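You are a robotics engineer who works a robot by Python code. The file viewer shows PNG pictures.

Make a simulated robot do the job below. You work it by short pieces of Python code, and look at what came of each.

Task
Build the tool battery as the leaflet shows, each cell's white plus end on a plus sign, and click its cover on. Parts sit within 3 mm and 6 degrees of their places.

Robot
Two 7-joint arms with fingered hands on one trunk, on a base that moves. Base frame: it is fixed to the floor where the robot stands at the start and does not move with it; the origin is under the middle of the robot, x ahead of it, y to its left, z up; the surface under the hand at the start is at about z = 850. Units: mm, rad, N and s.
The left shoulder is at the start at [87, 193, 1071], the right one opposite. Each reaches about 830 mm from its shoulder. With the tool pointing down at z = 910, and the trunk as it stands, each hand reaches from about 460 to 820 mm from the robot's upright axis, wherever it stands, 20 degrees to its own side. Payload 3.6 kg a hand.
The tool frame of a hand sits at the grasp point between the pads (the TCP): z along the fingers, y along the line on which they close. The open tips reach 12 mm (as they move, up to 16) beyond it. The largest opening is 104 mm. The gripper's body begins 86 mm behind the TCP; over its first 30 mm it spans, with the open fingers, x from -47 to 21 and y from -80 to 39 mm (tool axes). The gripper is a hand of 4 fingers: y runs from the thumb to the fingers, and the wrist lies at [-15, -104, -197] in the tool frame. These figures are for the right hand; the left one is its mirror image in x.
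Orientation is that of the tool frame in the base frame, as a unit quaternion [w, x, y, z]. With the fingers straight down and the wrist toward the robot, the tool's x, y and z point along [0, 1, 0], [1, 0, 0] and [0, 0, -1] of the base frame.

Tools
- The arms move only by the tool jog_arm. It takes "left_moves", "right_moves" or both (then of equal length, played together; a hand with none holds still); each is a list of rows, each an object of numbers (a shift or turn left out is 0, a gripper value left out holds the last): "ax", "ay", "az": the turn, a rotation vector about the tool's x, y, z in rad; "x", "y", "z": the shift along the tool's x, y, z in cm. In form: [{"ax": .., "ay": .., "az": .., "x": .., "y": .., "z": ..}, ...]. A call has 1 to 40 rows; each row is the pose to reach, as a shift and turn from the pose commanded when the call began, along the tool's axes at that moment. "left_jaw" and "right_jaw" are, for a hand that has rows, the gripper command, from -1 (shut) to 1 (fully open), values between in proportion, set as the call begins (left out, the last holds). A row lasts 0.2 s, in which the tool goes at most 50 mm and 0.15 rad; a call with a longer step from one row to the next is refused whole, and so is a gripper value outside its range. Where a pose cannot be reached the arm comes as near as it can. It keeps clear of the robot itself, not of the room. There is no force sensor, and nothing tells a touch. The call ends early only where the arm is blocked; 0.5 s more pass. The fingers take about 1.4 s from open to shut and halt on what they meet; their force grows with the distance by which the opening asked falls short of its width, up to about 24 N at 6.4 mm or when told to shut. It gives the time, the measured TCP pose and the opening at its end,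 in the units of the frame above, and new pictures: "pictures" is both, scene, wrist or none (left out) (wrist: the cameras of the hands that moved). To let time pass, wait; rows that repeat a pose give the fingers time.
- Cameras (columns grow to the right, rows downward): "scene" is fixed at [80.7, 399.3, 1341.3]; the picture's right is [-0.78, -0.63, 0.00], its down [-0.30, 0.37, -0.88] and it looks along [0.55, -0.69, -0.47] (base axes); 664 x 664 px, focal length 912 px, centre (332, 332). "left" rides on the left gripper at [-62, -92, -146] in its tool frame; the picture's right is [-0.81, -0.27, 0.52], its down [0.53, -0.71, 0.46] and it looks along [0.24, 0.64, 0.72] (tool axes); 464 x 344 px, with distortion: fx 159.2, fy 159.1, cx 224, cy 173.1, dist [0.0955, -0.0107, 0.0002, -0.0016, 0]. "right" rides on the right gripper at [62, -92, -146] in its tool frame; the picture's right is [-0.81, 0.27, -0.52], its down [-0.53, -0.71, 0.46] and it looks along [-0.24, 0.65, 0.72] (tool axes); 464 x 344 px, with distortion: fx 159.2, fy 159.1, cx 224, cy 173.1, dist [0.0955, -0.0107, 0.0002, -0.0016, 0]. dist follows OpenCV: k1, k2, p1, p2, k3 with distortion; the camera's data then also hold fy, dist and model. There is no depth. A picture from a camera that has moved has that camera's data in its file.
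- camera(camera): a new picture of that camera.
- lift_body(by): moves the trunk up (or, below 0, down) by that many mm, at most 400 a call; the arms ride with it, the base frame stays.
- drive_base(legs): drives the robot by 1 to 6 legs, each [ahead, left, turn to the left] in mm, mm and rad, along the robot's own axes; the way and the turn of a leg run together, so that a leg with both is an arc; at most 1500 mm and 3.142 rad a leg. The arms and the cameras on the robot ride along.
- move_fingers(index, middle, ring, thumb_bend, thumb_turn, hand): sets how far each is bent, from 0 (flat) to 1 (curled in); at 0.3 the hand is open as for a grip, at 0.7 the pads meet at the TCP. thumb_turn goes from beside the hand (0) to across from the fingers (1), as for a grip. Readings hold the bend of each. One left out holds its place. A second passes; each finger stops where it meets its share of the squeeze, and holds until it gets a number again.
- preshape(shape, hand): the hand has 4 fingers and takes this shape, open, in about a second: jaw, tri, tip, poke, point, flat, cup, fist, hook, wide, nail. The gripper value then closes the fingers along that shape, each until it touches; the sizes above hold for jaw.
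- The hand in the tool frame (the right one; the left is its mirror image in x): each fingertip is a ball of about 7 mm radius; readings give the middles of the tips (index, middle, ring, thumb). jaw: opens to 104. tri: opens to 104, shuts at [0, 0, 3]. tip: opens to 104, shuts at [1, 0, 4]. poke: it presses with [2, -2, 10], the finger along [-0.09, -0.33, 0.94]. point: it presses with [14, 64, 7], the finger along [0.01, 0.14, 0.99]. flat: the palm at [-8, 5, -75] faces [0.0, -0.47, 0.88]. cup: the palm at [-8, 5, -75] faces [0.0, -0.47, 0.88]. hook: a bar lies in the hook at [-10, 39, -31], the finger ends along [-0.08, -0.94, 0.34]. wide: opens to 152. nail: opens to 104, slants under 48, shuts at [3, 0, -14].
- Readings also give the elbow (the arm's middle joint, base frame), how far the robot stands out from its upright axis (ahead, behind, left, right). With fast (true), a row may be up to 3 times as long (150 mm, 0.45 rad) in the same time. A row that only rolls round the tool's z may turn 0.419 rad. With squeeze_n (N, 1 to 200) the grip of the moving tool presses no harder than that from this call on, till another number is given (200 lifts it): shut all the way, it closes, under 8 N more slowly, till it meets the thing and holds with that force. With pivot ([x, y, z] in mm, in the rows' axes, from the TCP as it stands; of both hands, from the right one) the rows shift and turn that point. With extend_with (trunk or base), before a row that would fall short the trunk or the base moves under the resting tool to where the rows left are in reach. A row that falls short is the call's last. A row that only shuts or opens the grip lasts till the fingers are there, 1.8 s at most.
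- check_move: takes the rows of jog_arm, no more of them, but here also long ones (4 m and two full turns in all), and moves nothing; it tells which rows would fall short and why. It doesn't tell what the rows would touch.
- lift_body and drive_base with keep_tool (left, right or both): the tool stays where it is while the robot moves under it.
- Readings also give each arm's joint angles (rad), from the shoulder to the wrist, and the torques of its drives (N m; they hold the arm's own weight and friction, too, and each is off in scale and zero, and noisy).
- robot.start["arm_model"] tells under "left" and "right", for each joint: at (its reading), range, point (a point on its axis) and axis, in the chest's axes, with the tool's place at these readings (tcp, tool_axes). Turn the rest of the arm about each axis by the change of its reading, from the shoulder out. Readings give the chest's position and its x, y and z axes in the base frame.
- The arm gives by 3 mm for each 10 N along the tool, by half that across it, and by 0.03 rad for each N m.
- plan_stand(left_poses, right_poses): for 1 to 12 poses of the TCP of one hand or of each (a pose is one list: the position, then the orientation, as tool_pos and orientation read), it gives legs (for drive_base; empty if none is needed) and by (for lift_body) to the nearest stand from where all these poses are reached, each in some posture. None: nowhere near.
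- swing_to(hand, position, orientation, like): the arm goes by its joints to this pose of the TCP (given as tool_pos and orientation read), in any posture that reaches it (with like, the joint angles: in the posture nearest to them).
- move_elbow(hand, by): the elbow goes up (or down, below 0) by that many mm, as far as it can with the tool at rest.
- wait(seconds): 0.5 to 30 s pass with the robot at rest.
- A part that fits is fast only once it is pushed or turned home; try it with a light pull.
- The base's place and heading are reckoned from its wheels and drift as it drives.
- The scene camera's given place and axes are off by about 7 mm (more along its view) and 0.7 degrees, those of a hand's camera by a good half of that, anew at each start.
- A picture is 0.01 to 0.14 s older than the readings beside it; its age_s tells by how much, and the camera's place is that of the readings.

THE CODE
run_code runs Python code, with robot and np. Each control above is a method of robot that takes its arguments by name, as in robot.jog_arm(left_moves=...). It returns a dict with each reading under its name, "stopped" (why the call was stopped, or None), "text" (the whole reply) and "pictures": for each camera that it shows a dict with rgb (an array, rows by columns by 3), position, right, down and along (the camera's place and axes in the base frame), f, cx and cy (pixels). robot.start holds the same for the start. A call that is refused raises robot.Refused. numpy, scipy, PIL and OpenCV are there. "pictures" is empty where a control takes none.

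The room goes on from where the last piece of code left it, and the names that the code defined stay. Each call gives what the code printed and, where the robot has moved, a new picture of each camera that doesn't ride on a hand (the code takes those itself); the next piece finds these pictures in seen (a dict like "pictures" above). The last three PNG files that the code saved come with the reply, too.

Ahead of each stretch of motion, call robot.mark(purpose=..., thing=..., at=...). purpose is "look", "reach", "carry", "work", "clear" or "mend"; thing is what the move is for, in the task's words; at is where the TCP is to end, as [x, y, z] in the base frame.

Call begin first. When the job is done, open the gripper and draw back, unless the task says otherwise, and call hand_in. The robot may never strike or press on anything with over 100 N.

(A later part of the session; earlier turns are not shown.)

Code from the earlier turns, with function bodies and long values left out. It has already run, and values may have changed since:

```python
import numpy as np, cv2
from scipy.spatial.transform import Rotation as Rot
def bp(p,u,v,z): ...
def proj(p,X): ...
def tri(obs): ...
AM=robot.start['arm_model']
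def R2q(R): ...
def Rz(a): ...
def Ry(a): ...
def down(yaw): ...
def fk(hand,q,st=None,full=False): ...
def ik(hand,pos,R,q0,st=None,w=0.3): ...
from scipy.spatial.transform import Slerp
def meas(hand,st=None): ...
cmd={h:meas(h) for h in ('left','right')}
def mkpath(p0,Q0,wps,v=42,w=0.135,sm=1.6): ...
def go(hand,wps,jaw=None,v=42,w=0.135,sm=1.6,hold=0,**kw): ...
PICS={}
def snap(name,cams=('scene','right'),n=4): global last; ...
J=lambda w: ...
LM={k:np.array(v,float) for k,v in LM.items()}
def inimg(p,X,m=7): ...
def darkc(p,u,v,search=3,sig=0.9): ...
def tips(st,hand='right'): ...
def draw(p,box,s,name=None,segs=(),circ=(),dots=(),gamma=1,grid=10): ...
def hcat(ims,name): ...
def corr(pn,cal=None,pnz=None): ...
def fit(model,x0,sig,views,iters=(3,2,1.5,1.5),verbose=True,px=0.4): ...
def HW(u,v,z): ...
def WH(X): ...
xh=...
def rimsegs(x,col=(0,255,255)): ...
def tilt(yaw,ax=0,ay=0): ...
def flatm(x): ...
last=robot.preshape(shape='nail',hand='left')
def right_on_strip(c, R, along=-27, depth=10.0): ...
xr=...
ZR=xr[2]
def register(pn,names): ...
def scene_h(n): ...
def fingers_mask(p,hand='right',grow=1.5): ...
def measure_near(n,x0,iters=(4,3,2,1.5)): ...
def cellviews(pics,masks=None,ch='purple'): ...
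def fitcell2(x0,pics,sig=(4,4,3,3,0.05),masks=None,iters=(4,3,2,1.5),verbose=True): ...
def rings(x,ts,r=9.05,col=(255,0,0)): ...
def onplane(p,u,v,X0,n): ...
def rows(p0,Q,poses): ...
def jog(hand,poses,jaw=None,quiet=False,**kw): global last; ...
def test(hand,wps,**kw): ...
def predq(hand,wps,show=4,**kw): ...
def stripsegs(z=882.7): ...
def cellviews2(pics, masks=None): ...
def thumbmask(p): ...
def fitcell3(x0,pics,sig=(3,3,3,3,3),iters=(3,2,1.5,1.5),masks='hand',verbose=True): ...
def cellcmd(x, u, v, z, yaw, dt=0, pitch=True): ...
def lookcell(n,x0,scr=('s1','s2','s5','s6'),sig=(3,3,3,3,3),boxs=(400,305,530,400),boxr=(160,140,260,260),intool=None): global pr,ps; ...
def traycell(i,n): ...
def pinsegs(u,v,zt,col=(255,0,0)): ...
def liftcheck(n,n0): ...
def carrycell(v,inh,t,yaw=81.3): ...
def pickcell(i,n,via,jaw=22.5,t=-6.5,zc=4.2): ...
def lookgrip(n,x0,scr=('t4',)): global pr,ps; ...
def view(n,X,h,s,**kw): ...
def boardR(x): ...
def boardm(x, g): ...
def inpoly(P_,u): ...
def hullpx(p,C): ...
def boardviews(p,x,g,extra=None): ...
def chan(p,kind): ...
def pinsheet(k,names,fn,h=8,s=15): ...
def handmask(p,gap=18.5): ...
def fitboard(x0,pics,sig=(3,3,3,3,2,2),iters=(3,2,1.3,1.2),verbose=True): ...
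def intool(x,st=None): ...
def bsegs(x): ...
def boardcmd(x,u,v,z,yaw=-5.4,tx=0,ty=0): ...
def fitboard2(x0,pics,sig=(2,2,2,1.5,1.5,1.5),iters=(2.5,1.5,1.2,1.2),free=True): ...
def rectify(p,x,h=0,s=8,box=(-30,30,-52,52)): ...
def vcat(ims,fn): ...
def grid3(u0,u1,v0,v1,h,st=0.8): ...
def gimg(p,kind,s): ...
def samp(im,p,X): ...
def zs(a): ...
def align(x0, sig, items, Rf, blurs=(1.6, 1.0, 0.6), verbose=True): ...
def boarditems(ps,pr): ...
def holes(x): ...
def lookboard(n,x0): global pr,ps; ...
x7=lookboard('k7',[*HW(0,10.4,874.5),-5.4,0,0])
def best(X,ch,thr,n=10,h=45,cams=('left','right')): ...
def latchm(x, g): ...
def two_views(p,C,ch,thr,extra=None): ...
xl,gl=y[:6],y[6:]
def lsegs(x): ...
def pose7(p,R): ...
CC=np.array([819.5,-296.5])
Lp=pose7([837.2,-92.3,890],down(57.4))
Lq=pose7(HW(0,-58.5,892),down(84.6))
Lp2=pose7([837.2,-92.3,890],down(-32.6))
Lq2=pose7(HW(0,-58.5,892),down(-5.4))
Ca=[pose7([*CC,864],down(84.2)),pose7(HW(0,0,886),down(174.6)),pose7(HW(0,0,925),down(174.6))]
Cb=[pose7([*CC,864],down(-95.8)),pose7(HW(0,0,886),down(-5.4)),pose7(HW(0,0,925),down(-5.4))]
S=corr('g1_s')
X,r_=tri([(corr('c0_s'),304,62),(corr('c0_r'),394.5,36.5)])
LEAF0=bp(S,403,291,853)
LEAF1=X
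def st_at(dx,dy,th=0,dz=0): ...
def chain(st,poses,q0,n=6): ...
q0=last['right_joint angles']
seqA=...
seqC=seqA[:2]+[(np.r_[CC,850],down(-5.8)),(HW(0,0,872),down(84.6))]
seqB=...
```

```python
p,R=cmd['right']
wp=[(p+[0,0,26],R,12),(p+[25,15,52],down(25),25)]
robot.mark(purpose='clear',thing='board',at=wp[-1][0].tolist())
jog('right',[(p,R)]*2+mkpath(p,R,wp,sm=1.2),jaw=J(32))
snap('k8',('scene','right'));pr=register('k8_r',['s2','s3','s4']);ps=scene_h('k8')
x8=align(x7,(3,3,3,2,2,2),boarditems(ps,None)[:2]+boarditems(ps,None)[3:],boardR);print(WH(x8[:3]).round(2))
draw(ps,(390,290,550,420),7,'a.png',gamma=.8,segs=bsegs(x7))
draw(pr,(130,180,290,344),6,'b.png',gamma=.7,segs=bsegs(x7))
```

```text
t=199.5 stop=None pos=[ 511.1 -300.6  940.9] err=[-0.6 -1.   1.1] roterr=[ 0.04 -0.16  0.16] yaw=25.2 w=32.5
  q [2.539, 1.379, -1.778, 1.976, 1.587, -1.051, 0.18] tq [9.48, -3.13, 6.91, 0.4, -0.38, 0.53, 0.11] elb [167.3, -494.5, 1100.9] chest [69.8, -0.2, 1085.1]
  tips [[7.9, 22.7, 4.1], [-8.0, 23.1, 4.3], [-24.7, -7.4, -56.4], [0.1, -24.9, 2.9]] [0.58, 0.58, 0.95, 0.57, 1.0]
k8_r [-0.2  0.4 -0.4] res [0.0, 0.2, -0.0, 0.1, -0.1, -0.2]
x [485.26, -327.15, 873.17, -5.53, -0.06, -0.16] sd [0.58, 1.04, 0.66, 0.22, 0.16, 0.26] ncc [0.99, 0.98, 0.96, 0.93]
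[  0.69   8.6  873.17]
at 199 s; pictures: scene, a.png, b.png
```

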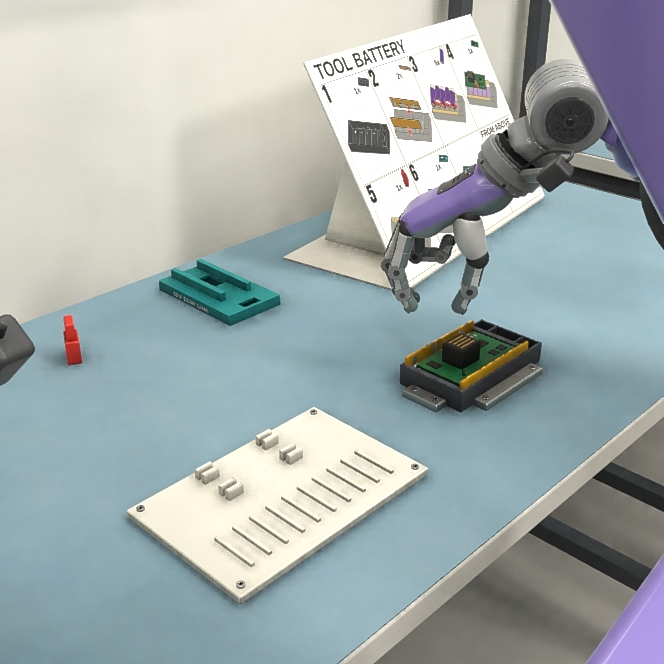

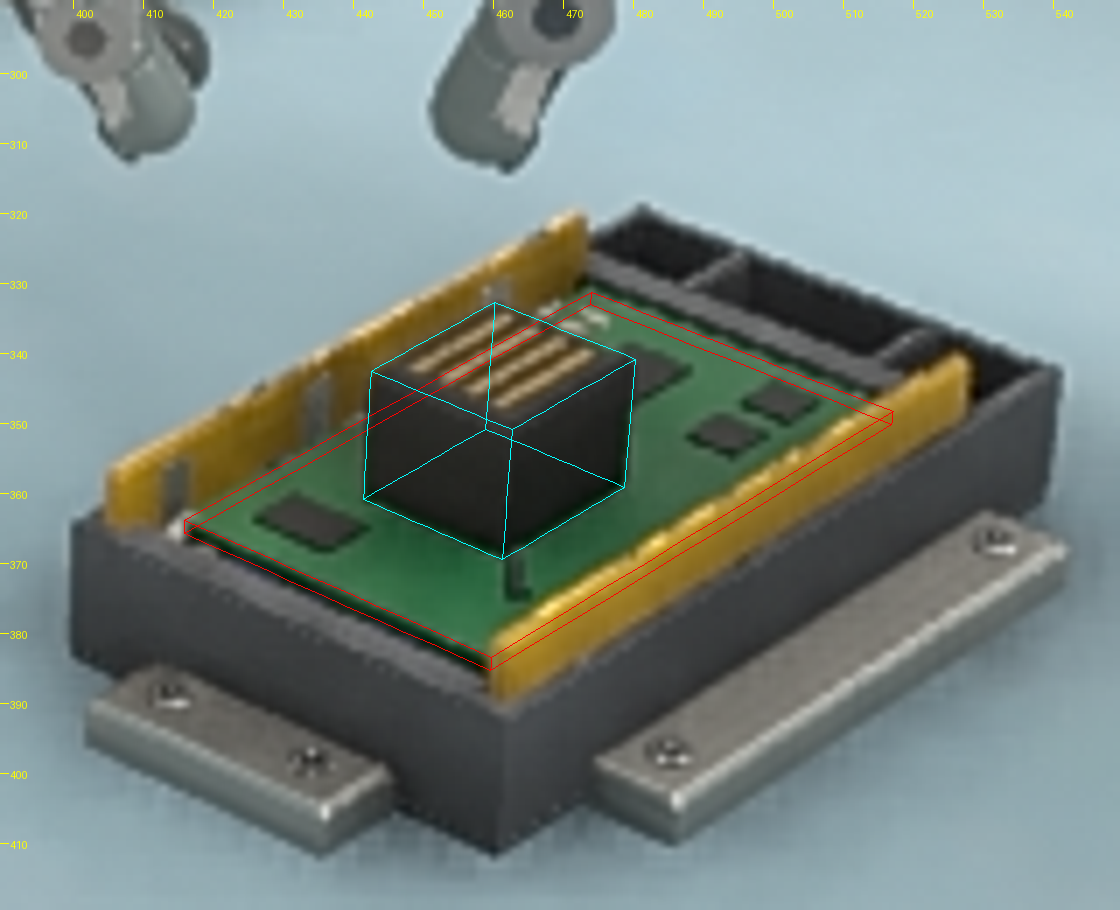

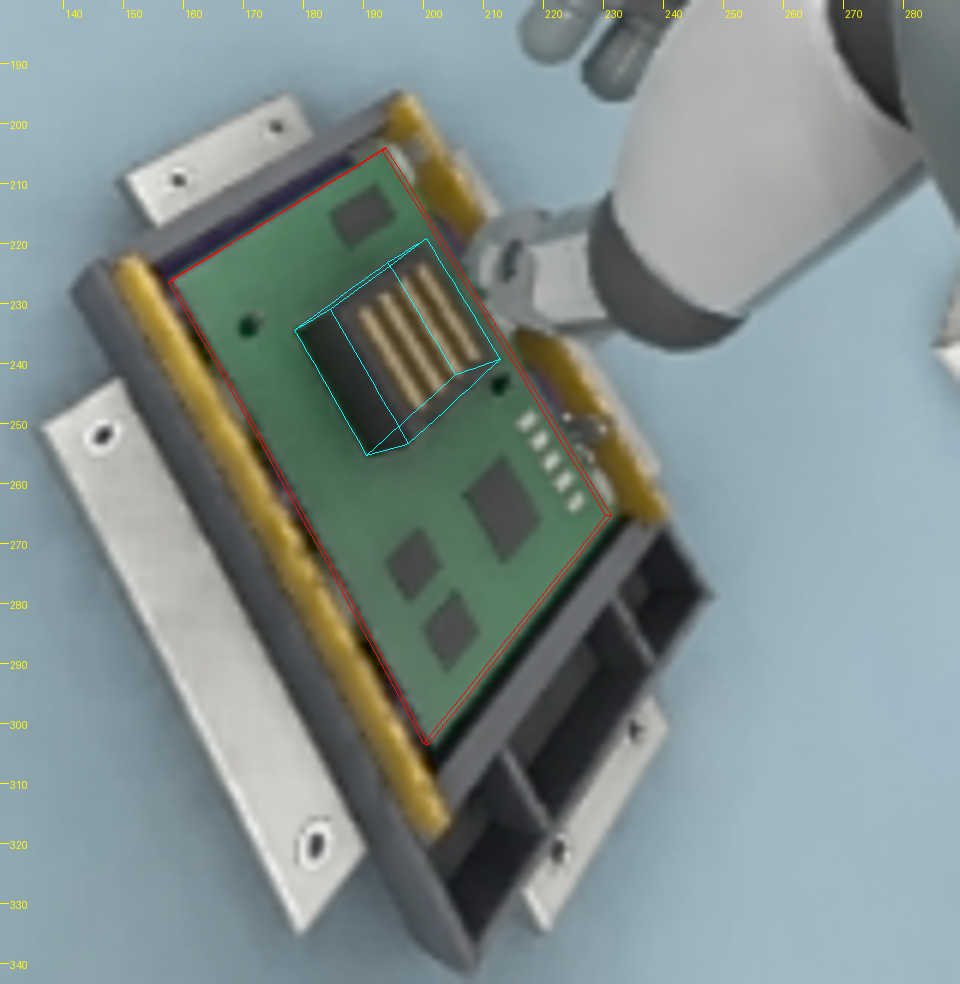

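```python
XH=np.array([*xh[:2],ZR,xh[3],0,0])
vcat([rectify(corr(n),XH,s=12,box=(-42,42,-75,-38)).rotate(90,expand=True) for n in('k8_r','e8_r')],'a.png')
st0=dict(last)
robot.mark(purpose='reach',thing='latch',at=[837,-92,890])
last=robot.drive_base(legs=[[180,120,0]])
print(last['text'])
```

```text
time: 205.5
left_tool_pos: [629.2, 437.9, 1020.7]
left_orientation: [0.001, 0.707, 0.707, 0.0]
left_grip_width: 43.9
left_shape: nail
left_bend: [0.63, 0.93, 0.95, 0.41, 1.0]
left_fingertips: [[-0.7, 29.2, -14.8], [8.1, -3.6, -46.9], [25.3, -6.5, -56.0], [-1.4, -29.8, -14.5]]
left_joint angles: [2.25, 1.464, -1.122, 2.175, 1.461, -1.508, 0.702]
left_joint torques: [8.03, -0.55, 6.59, -2.13, -0.46, 0.64, 0.11]
left_elbow: [322.3, 614.4, 1090.0]
right_tool_pos: [688.4, -182.9, 940.4]
right_orientation: [0.001, 0.536, 0.844, 0.001]
right_grip_width: 32.5
right_shape: tri
right_bend: [0.58, 0.58, 0.95, 0.57, 1.0]
right_fingertips: [[7.9, 22.7, 4.1], [-8.0, 23.1, 4.3], [-24.6, -6.9, -55.0], [0.1, -24.9, 2.9]]
right_joint angles: [2.539, 1.379, -1.778, 1.976, 1.585, -1.051, 0.182]
right_joint torques: [10.01, -2.81, 6.95, 0.68, -0.24, 0.48, -0.02]
right_elbow: [349.8, -378.1, 1098.0]
trunk travel left (down, up): [-303.0, 233.0]
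robot x, y, heading: [178.7, 114.9, 0.005]
stands out: [572.0, 284.0, 568.0, 560.0]
chest position: [248.6, 115.5, 1086.1]
chest axes: [[0.8281, 0.0016, -0.5606], [-0.002, 1.0, 0.0], [0.5606, 0.0011, 0.8281]]
stopped in leg 1: the robot was blocked (the scanner: something stands in the base's way); the commanded pose is now the measured one
at 206 s; pictures: scene, a.png
```

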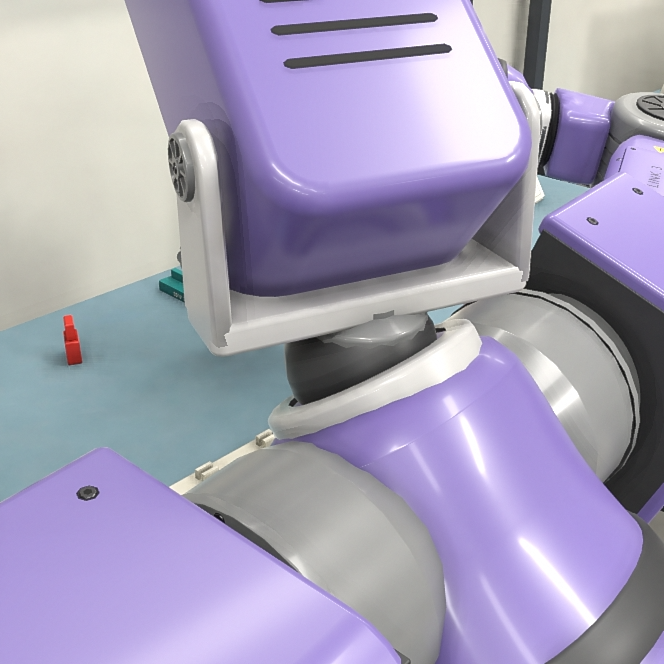

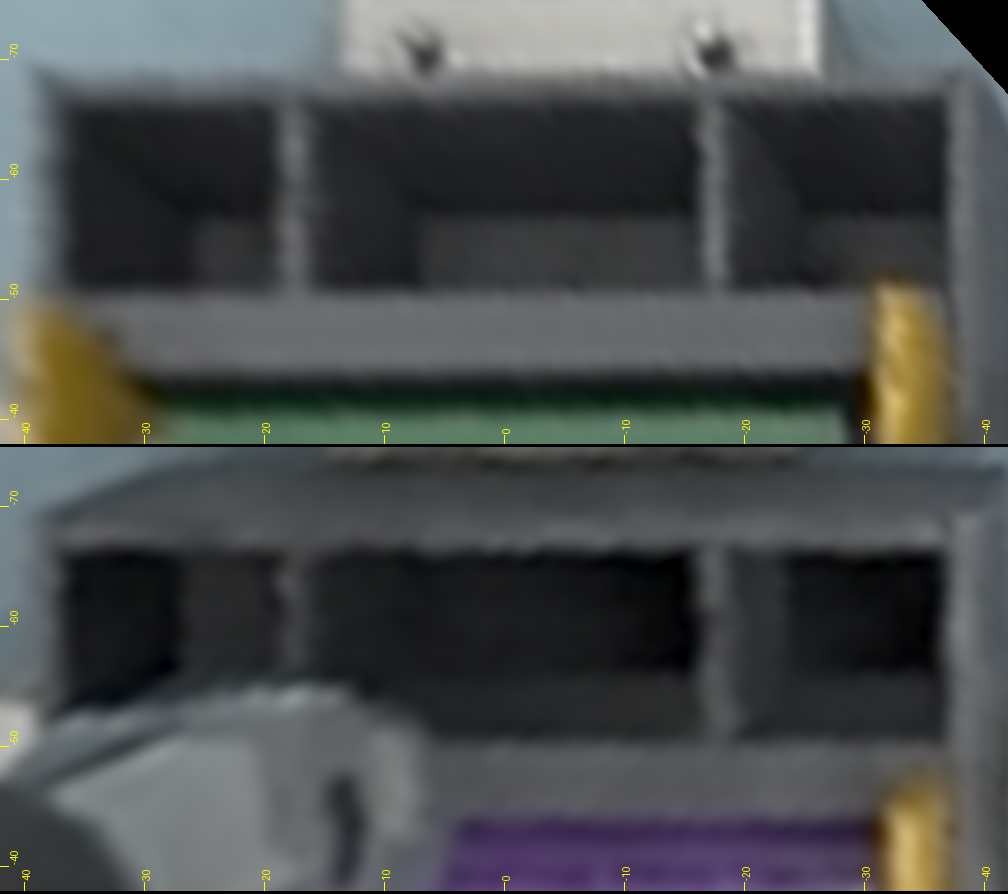

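```python
for h in('left','right'): cmd[h]=meas(h)
snap('m0',('scene','right','left'))
p=corr('m0_r')
draw(p,(0,0,464,344),2.4,'a.png',grid=50,dots=[LM[k] for k in LM if inimg(p,LM[k],0) is not None],segs=lsegs(xl))
draw(corr('m0_l'),(0,0,464,344),2.4,'b.png',grid=50)
draw(corr('m0_s'),(50,300,100,375),10,'c.png',segs=lsegs(xl))
print(PICS['m0_s']['position'],PICS['k8_s']['position'])
```

```text
[  80.7  399.3 1341.3] [  80.7  399.3 1341.3]
at 206 s; pictures: a.png, b.png, c.png
```

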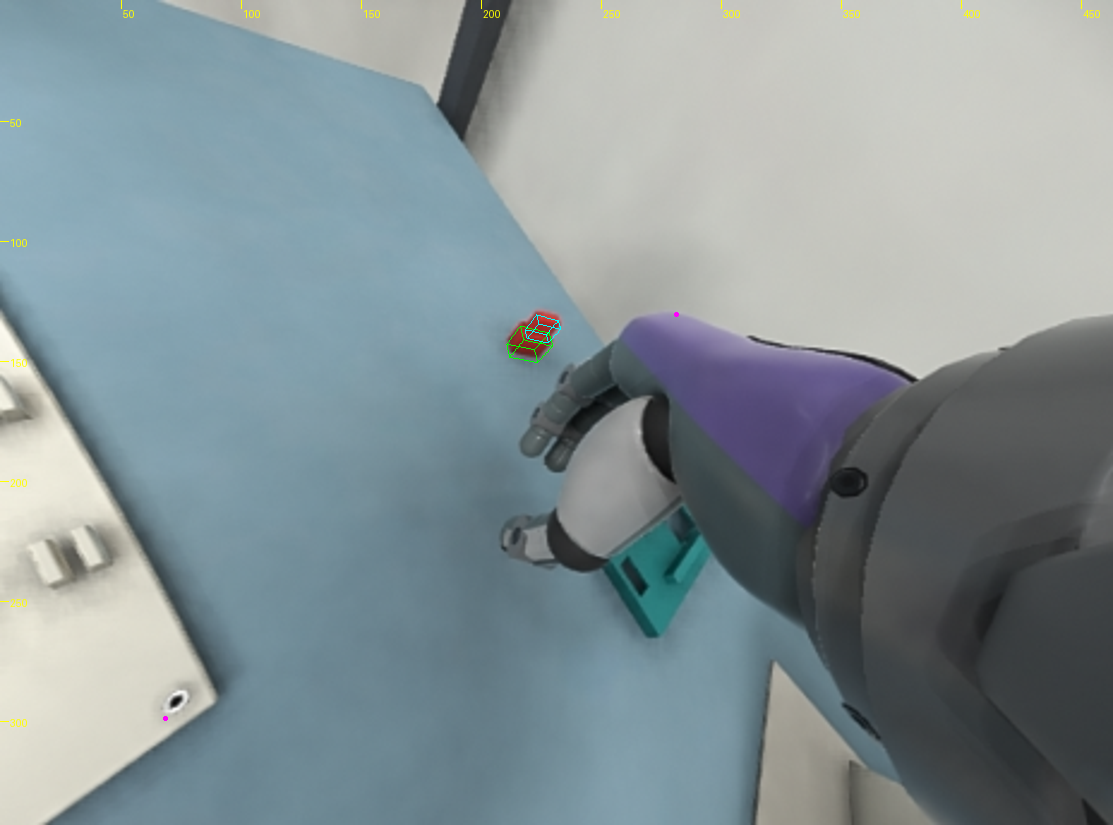

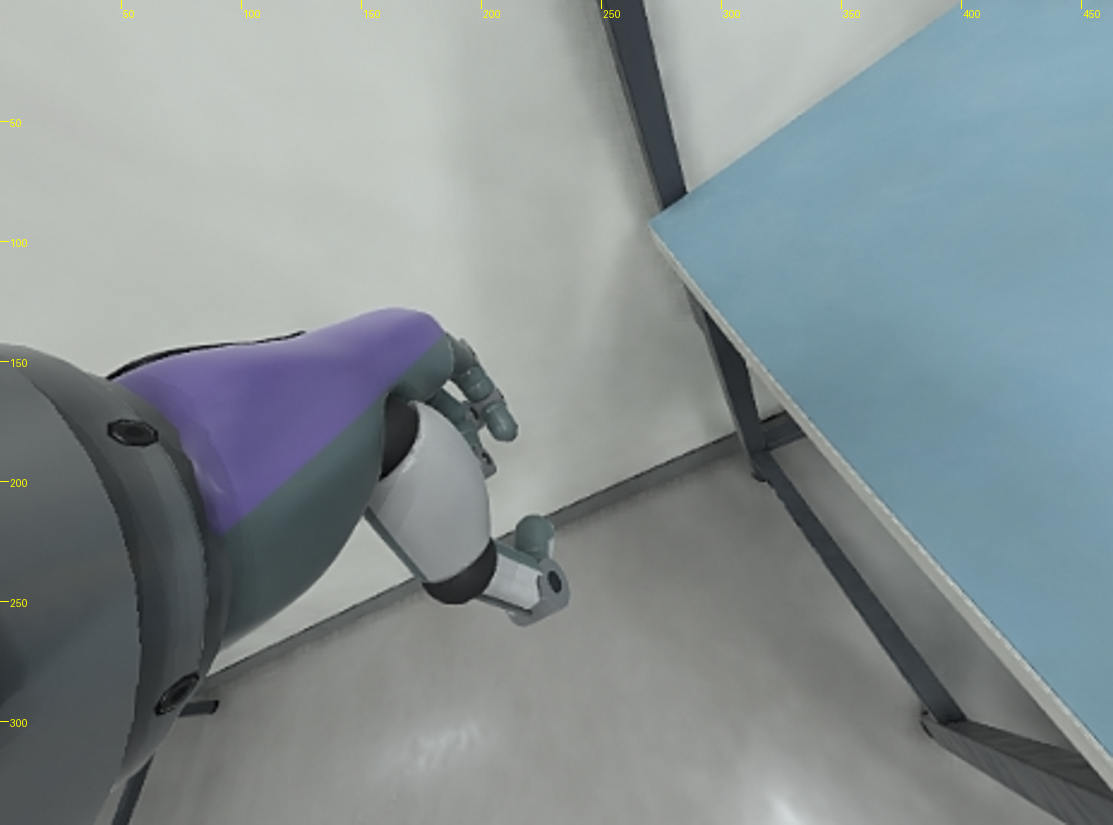

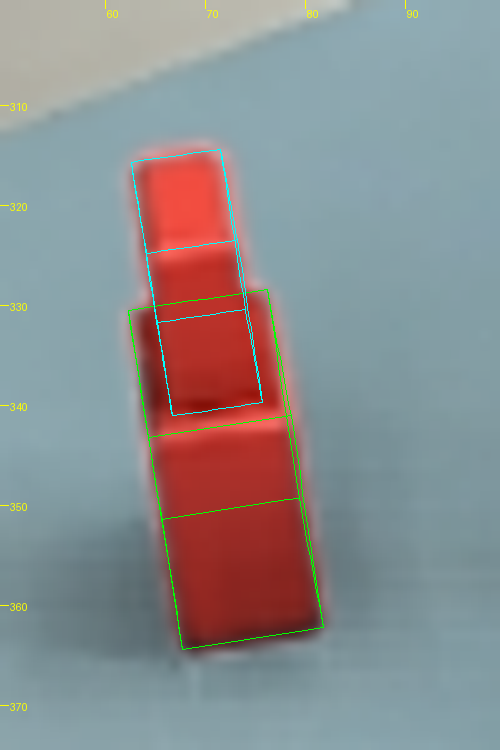

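```python
DR=np.zeros(3);TD=203.;PV=np.array([600,-200,0.])
def Dp(p,d=None): d=DR if d is None else d;return PV+Rz(d[2])@(np.array(p,float)-PV)+[d[0],d[1],0]
if not hasattr(corr,'_w'): _corr0=corr;_meas0=meas
def corr(pn,cal=None,pnz=None,d=None):
    o=_corr0(pn,cal,pnz);d=DR if d is None else d
    if o['cam']!='scene' and o['st'].get('time',0)>TD:
        Q=Rz(d[2]);o.update(position=Dp(o['position'],d),right=Q@o['right'],down=Q@o['down'],along=Q@o['along'])
    return o
corr._w=1
def meas(hand,st=None):
    st=st or last;p,R=_meas0(hand,st)
    return (Dp(p),Rz(DR[2])@R) if st.get('time',0)>TD else (p,R)
def setD(d):
    global DR
    for h in cmd:
        p,R=cmd[h];p0=PV+Rz(-DR[2])@(p-PV-[DR[0],DR[1],0]);cmd[h]=(Dp(p0,d),Rz(d[2]-DR[2])@R)
    DR=np.array(d,float);print('drift',DR.round(2))
t2=darkc(PICS['m0_r'],73.3,292,search=2,sig=1.6);print(t2,bp(corr('m0_r'),*t2,860.3)-LM['t2'])
C=latchm(xl,gl);y=fit(lambda y:latchm(y,gl),xl,[8,8,.05,1,.01,.01],two_views(corr('m0_r'),C,'red',15),iters=(3,2,1.5));print(y[:2]-xl[:2])
hcat([draw(corr('m0_r'),(245,225,300,275),10),draw(corr('m0_l'),(255,70,300,120),10)],'a.png')
hcat([draw(corr('c3_l'),(205,70,255,120),10),draw(corr('m0_r'),(210,120,245,160),12,segs=lsegs(y))],'b.png')
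```

```text
[ 72.80833483 291.9722351 ] [3.86398534 2.53112142 0.0240479 ]
x [842.1, -88.76, 852.59, -32.61, 0.0, -0.0]
  sd [0.38, 0.19, 0.05, 0.88, 0.01, 0.01] n/med [(22, 0.05), (17, 0.12)]
[4.93392932 3.55641449]
at 206 s; pictures: a.png, b.png
```

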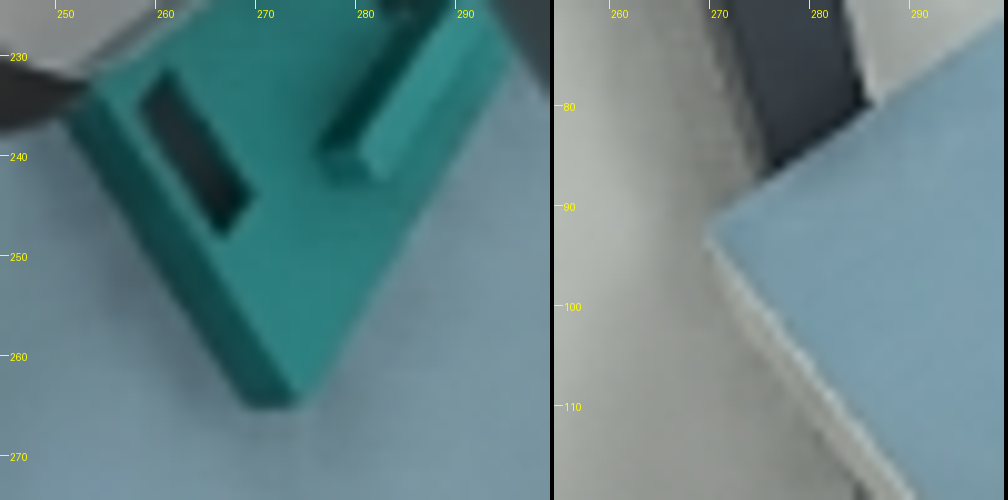

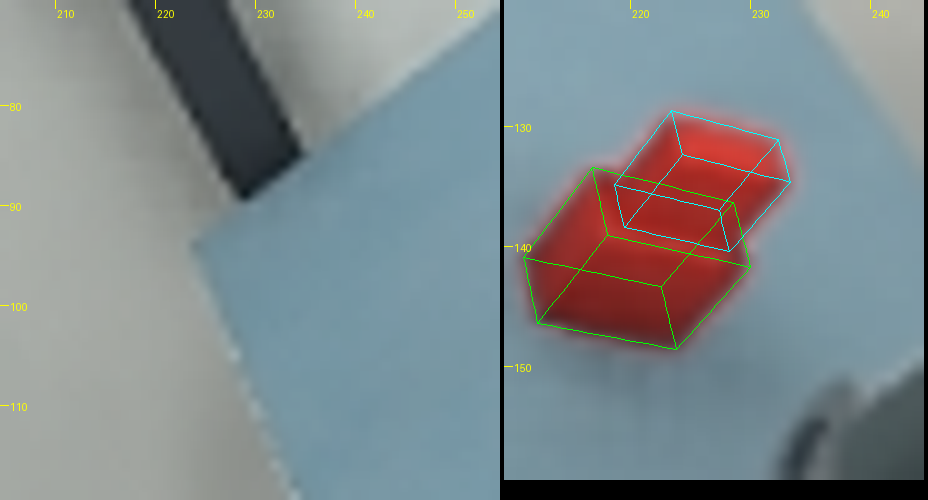

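```python
p=corr('m0_r');print('cover corner',bp(p,274.7,264.6,866)-[747.2,-328.1,866],bp(p,253.8,233.3,865.5)-[755.4,-250.8,865.5])
setD([-4.1,-2.7,-0.1])
Rp=down(xl[3]+90);pg=np.r_[xl[:2],891.5]-Rp@[0.2,-0.4,0]
wps=[(pg+[-14,-8,36],down(54)),(pg+[0,0,21],Rp,14)]
test('right',wps+[(pg,Rp)])
robot.mark(purpose='reach',thing='latch',at=pg.tolist())
go('right',wps,jaw=J(21),sm=1.4)
snap('m1',('scene','right'));ps,pr=corr('m1_s'),corr('m1_r')
T=tips(last);cs=[(T[0],6.2),(T[1],6.2),(T[3],7.6)]
y=fit(lambda y:latchm(y,gl),xl,[4,4,.3,3,.01,.01],two_views(pr,latchm(xl,gl),'red',15,handmask(pr,17)),iters=(3,2,1.5));print(y[:2]-xl[:2])
hcat([draw(ps,(25,260,115,375),7,segs=lsegs(xl),circ=cs),draw(pr,(180,170,250,245),8,segs=lsegs(y),circ=cs)],'a.png')
```

```text
cover corner [5.61919617 3.18864832 0.        ] [  2.88561785 -16.2139357    0.        ]
drift [-4.1 -2.7 -0.1]
8 rows: every row is in reach
t=207.5 stop=None pos=[841.59562646 -90.82864916 912.5       ] err=[4.  1.3 0. ] roterr=[-0.19  0.17 -0.1 ] yaw=57.3 w=21.0
  q [2.274, 0.705, -1.634, 1.059, 2.053, -1.112, -0.737] tq [17.59, 0.47, 6.58, 0.94, 0.33, 0.19, 0.01] elb [520.2, -257.0, 1094.9] chest [249.3, 114.9, 1082.9]
  tips [[8.6, 17.7, 4.4], [-9.1, 17.8, 4.0], [-24.6, -6.9, -55.0], [0.3, -17.7, 2.6]] [0.62, 0.62, 0.95, 0.62, 1.0]
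x [840.27, -91.84, 852.49, -32.57, 0.0, -0.0]
  sd [0.21, 0.14, 0.29, 0.86, 0.01, 0.01] n/med [(28, 0.14), (15, 0.22)]
[3.10352746 0.47876645]
at 207 s; pictures: scene, a.png
```

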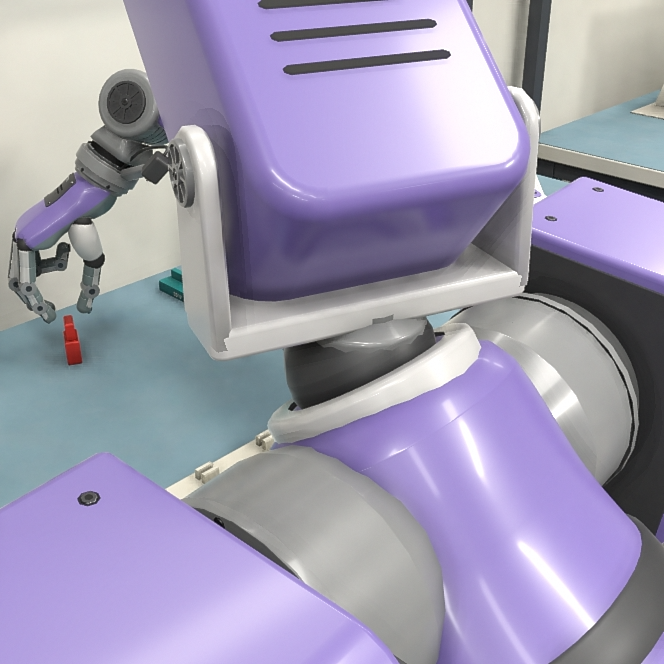

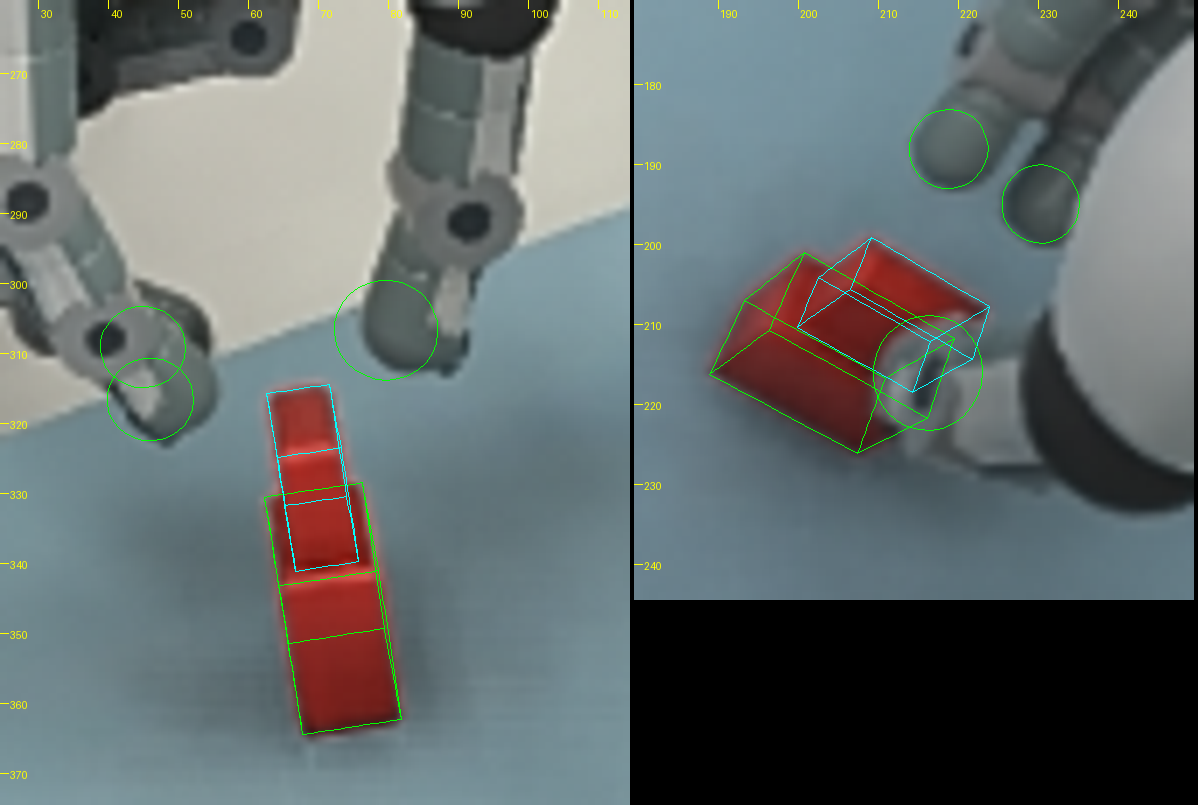

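```python
print(last['robot x, y, heading'],PICS['m0_r']['st']['robot x, y, heading'])
pp,R=meas('right');want=np.r_[y[:2],0]-R@[0.2,-0.4,0];dl=np.r_[(want-pp)[:2],0];print('shift',dl.round(2))
p,Rc_=cmd['right'];DR=DR+[-3.1,-0.6,0];cmd['right']=(p,Rc_)
pg=np.r_[(p+dl)[:2],891.3]
go('right',[(np.r_[pg[:2],906],Rc_,8),(pg,Rc_,8)],sm=1.0)
snap('m2',('scene','right'));ps,pr=corr('m2_s'),corr('m2_r')
T=tips(last);cs=[(T[0],6.2),(T[1],6.2),(T[3],7.6)]
y=fit(lambda y:latchm(y,gl),xl,[4,4,.3,3,.01,.01],two_views(pr,latchm(xl,gl),'red',15,handmask(pr,17)),iters=(3,2,1.5));pp,R=meas('right');c=R.T@(y[:3]-pp);print('latch in tool',c.round(1))
if abs(c[0]-0.2)<1.6 and abs(c[1]+0.4)<1.8: jog('right',[cmd['right']],jaw=-1,squeeze_n=8)
snap('m3',('scene','right'))
hcat([draw(ps,(25,270,115,375),6,segs=lsegs(xl),circ=cs),draw(corr('m3_s'),(25,270,115,375),6,segs=lsegs(xl))],'a.png')
hcat([draw(pr,(180,165,250,240),8,segs=lsegs(y),circ=cs),draw(corr('m3_r'),(180,165,250,240),8,segs=lsegs(y))],'b.png')
```

```text
[178.6, 114.9, 0.005] [178.7, 114.9, 0.005]
shift [-0.94 -0.78  0.  ]
t=208.6 stop=None pos=[836.49353511 -92.62515667 891.2       ] err=[-0.1  0.2 -0.1] roterr=[-0.19  0.17 -0.1 ] yaw=57.3 w=21.0
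  q [2.231, 0.716, -1.651, 1.075, 2.056, -1.063, -0.756] tq [18.2, 1.33, 6.5, 1.65, 0.17, 0.32, 0.07] elb [520.0, -260.9, 1088.6] chest [247.9, 115.1, 1085.7]
  tips [[8.6, 17.7, 4.4], [-9.1, 17.8, 4.0], [-24.6, -6.9, -55.0], [0.3, -17.7, 2.6]] [0.62, 0.62, 0.95, 0.62, 1.0]
x [836.38, -93.29, 852.52, -33.34, 0.0, -0.0]
  sd [0.25, 0.19, 0.3, 1.41, 0.01, 0.01] n/med [(22, 0.06), (4, 0.38)]
latch in tool [-0.3 -0.5 38.7]
t=210.1 stop=None pos=[836.39336073 -92.72498199 891.6       ] err=[-0.2  0.1  0.3] roterr=[-0.19  0.17 -0.1 ] yaw=57.3 w=7.2
  q [2.232, 0.716, -1.651, 1.075, 2.054, -1.063, -0.754] tq [18.0, 0.73, 6.21, 1.17, 0.27, 0.27, 0.07] elb [520.2, -258.1, 1089.4] chest [247.8, 115.2, 1085.7]
  tips [[10.1, 10.5, 4.3], [-9.3, 10.6, 4.7], [-24.3, -7.7, -60.5], [0.6, -11.1, 2.3]] [0.68, 0.68, 0.98, 0.67, 1.0]
at 210 s; pictures: scene, a.png, b.png
```

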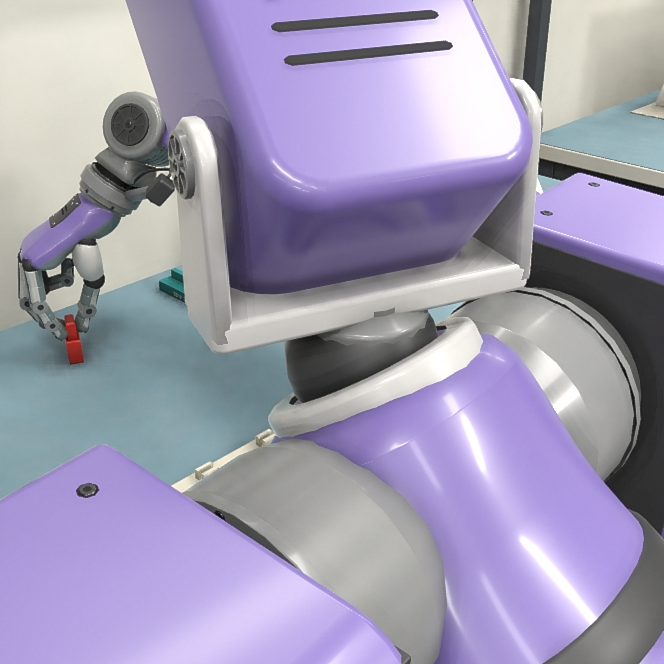

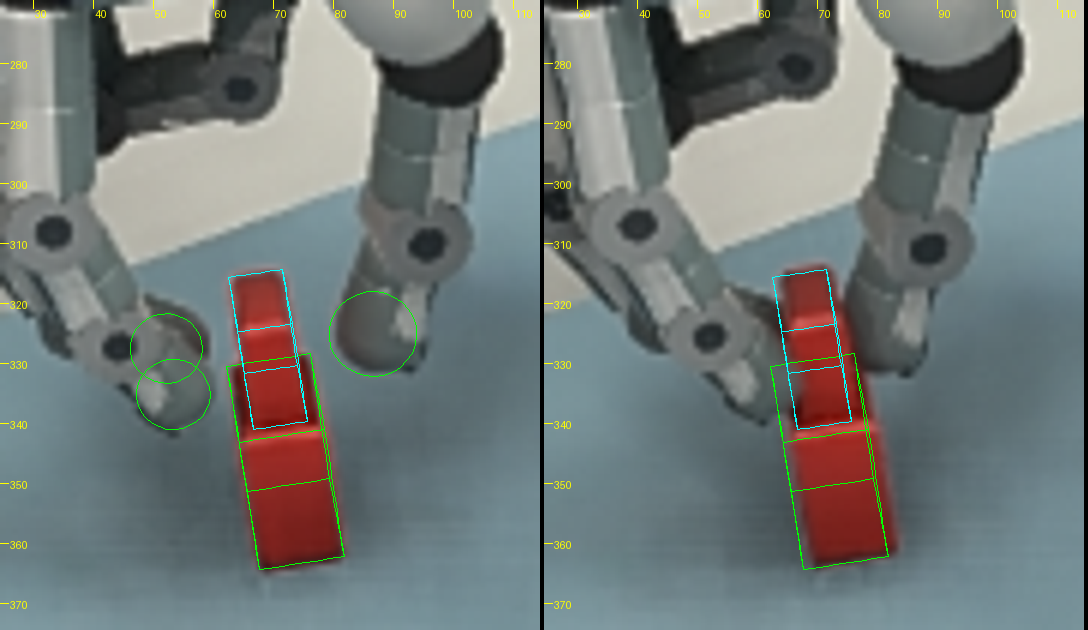

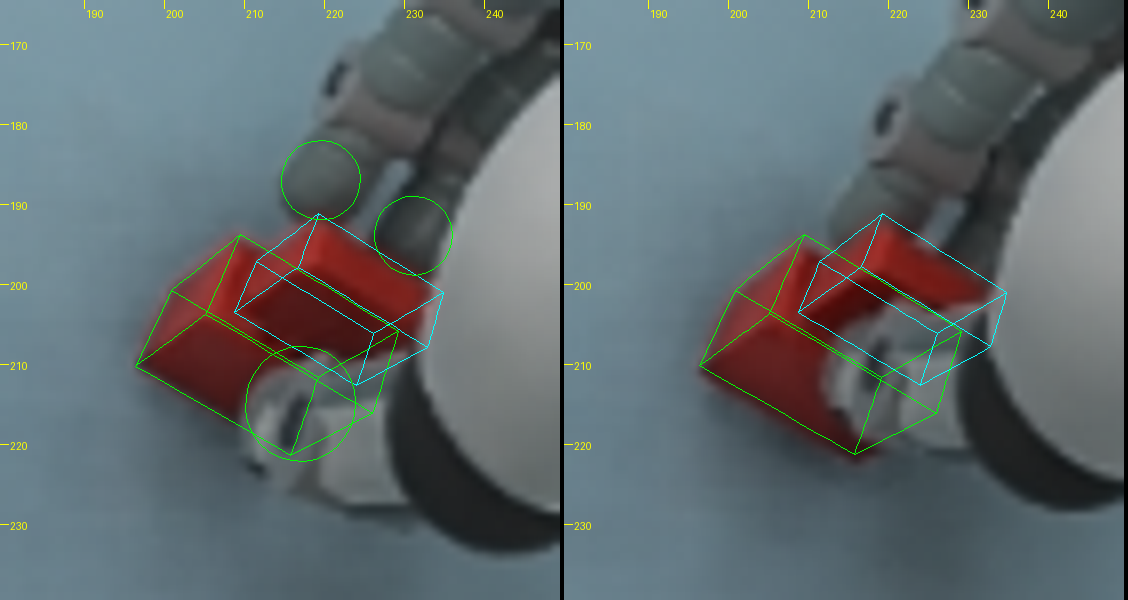

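```python
p,R=cmd['right']
robot.mark(purpose='carry',thing='latch',at=HW(0,-58.6,893).tolist())
go('right',[(p+[-2,-1,26],R,11)],sm=1.0)
snap('m4',('scene','right'))
def handmask2(p,gap=11.):
    T=tips(p['st']);pp,R=meas('right',p['st']);bl=[];d=gap-14.5
    for t in np.linspace(0,1,6):
        bl+=[(T[3]+t*(pp+R@[0,-27-d,-16.5]-T[3]),8.3),(T[0]+t*(pp+R@[9,19+d,-9]-T[0]),6.5),(T[1]+t*(pp+R@[-9,27+d,-7]-T[1]),6.5),
             (pp+R@[0,-27-d-9*t,-16.5-25*t],10.5),(pp+R@[0,-38-4*t,-45-40*t],15+5*t)]
    cs=[(proj(p,X)[0],(r+0.5)*p['f']/((X-p['position'])@p['along'])) for X,r in bl]
    return lambda u: any(np.hypot(*(u-c))<rr for c,rr in cs)
def fitlatch(x0,pics,sig=(3,3,2,3,3,3),iters=(3,2,1.5,1.2),verbose=True):
    x=np.array(x0,float)
    for it in(iters[:2],iters[2:]):
        C=latchm(x,gl);V=sum([two_views(p,C,'red',15,handmask2(p)) for p in pics],[])
        x=fit(lambda y:latchm(y,gl),x,sig,V,iters=it,verbose=verbose and it==iters[2:])
    return x
x3_=fitlatch(xl+[-1,-1,0,0,0,0],[corr('m3_s'),corr('m3_r')]);print(intool(x3_,PICS['m3_r']['st'])[0].round(1))
ps,pr=corr('m4_s'),corr('m4_r');pp,R=meas('right');c,Q=intool(x3_,PICS['m3_r']['st'])
x4_=fitlatch([*(pp+R@c),*x3_[3:]],[ps,pr]);c4,Q4=intool(x4_);print(c4.round(1),Q4.round(3))
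hcat([draw(ps,(25,250,115,355),7,segs=lsegs(x4_)),draw(pr,(185,180,240,235),10,segs=lsegs(x4_))],'a.png')
hcat([draw(PICS[k],(185,180,240,235),10) for k in('m3_r','m4_r')],'b.png')
```

```text
t=211.4 stop=None pos=[832.78882836 -95.31869484 917.3       ] err=[-1.8 -1.5  0. ] roterr=[-0.19  0.17 -0.1 ] yaw=57.3 w=7.0
  q [2.271, 0.724, -1.632, 1.084, 2.047, -1.112, -0.73] tq [18.04, -0.11, 6.56, 1.11, 0.38, 0.16, 0.0] elb [517.8, -263.5, 1102.1] chest [247.8, 115.2, 1085.7]
  tips [[10.1, 10.5, 4.3], [-9.3, 10.6, 4.7], [-25.4, -4.5, -64.7], [0.6, -11.1, 2.3]] [0.68, 0.68, 1.0, 0.67, 1.0]
x [836.12, -93.75, 852.34, -31.86, -0.85, 3.17]
  sd [0.2, 0.15, 0.24, 0.31, 0.28, 1.09] n/med [(43, 0.1), (15, 0.51), (28, 0.48), (2, 0.82)]
[-0.4 -0.8 39.3]
x [832.91, -95.65, 879.04, -32.1, -0.73, 0.52]
  sd [0.18, 0.13, 0.19, 0.31, 0.27, 0.9] n/med [(43, 0.09), (15, 0.38), (29, 0.05), (2, 0.51)]
[-0.3 -0.  38.3] [[-1.     0.011 -0.008]
 [ 0.011  1.     0.008]
 [ 0.008  0.008 -1.   ]]
at 211 s; pictures: scene, a.png, b.png
```

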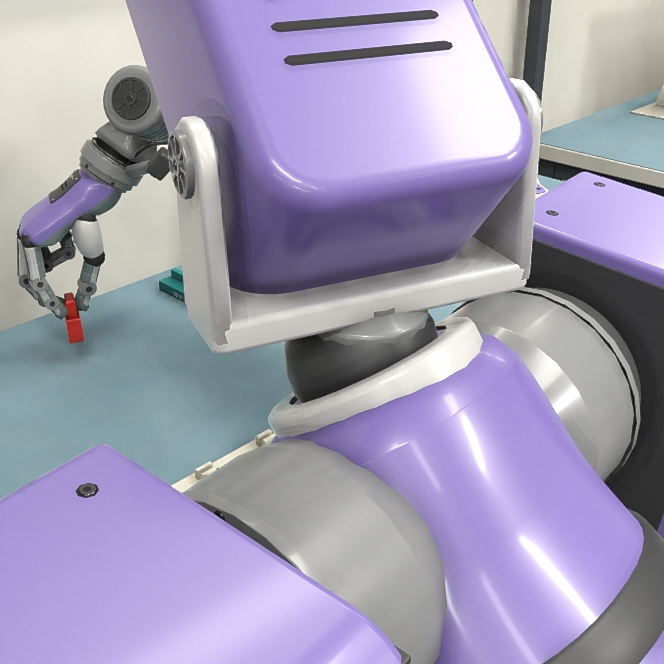

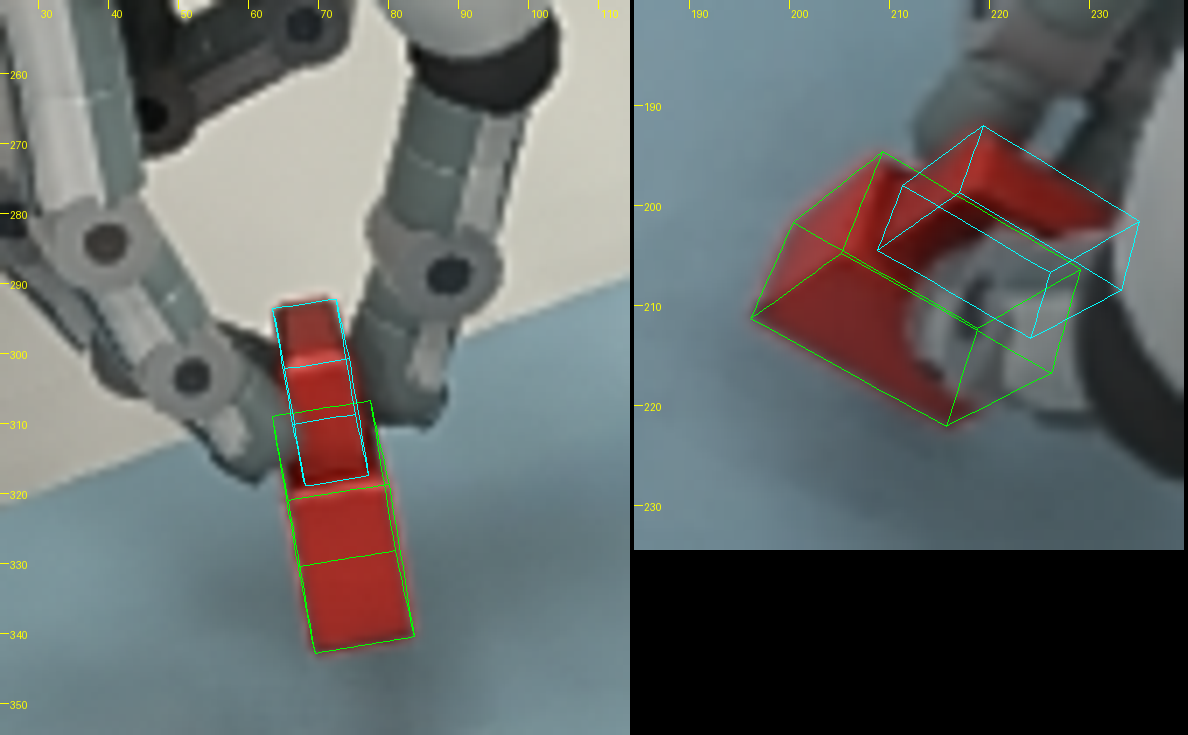

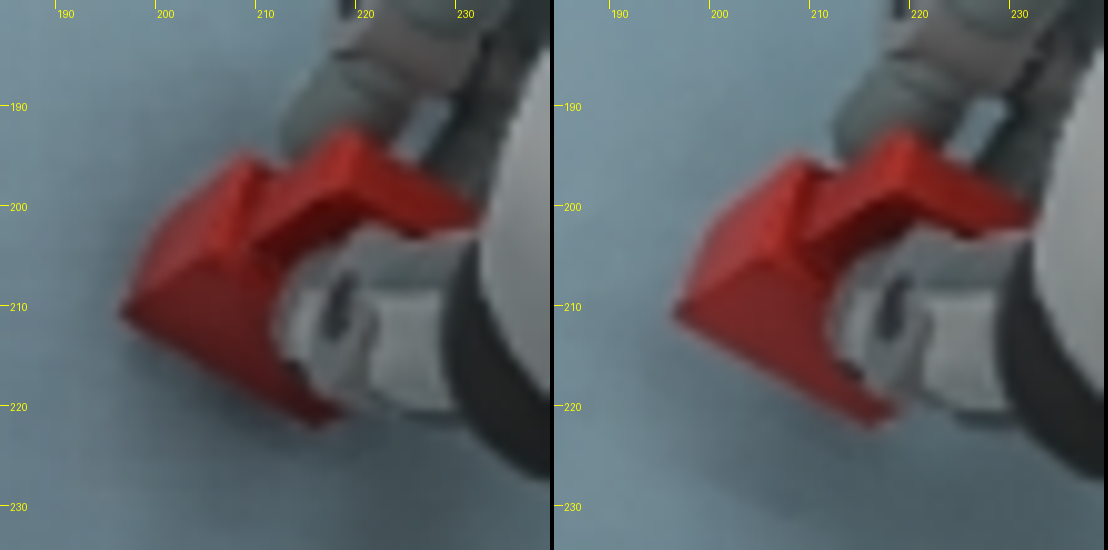

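```python
inh=np.array([-0.3,-0.4,38.8]);Rm=tilt(84.0,0.3)
hov=HW(0,-58.6,878)-Rm@inh;p,R=cmd['right']
wp=[(p+[-25,-18,20],R,22),(hov+[30,18,24],Rm,38),(hov+[0,0,11],Rm,18),(hov,Rm,8)]
test('right',wp+[(hov-[0,0,25],Rm)])
go('right',wp,sm=1.6)
snap('m5',('right',))
p=corr('m5_r')
draw(p,(150,130,270,260),8,'a.png',gamma=.7,dots=[LM[k] for k in('s3','s4','s7','s8','s6')],segs=rimsegs(xr))
```

```text
18 rows: every row is in reach
t=215.4 stop=None pos=[ 478.36873593 -393.0005688   918.7       ] err=[0.3 0.4 1.9] roterr=[-0.39  0.01 -0.06] yaw=83.9 w=7.0
  q [2.328, 1.798, -1.539, 1.522, 2.171, -1.822, -1.6] tq [3.55, -1.98, 6.18, 1.62, 0.43, -0.19, 0.09] elb [225.3, -388.4, 1065.6] chest [248.5, 114.9, 1082.9]
  tips [[10.1, 10.5, 4.3], [-9.3, 10.6, 4.7], [-25.4, -4.5, -64.7], [0.6, -11.1, 2.3]] [0.68, 0.68, 1.0, 0.67, 1.0]
at 215 s; pictures: scene, a.png
```

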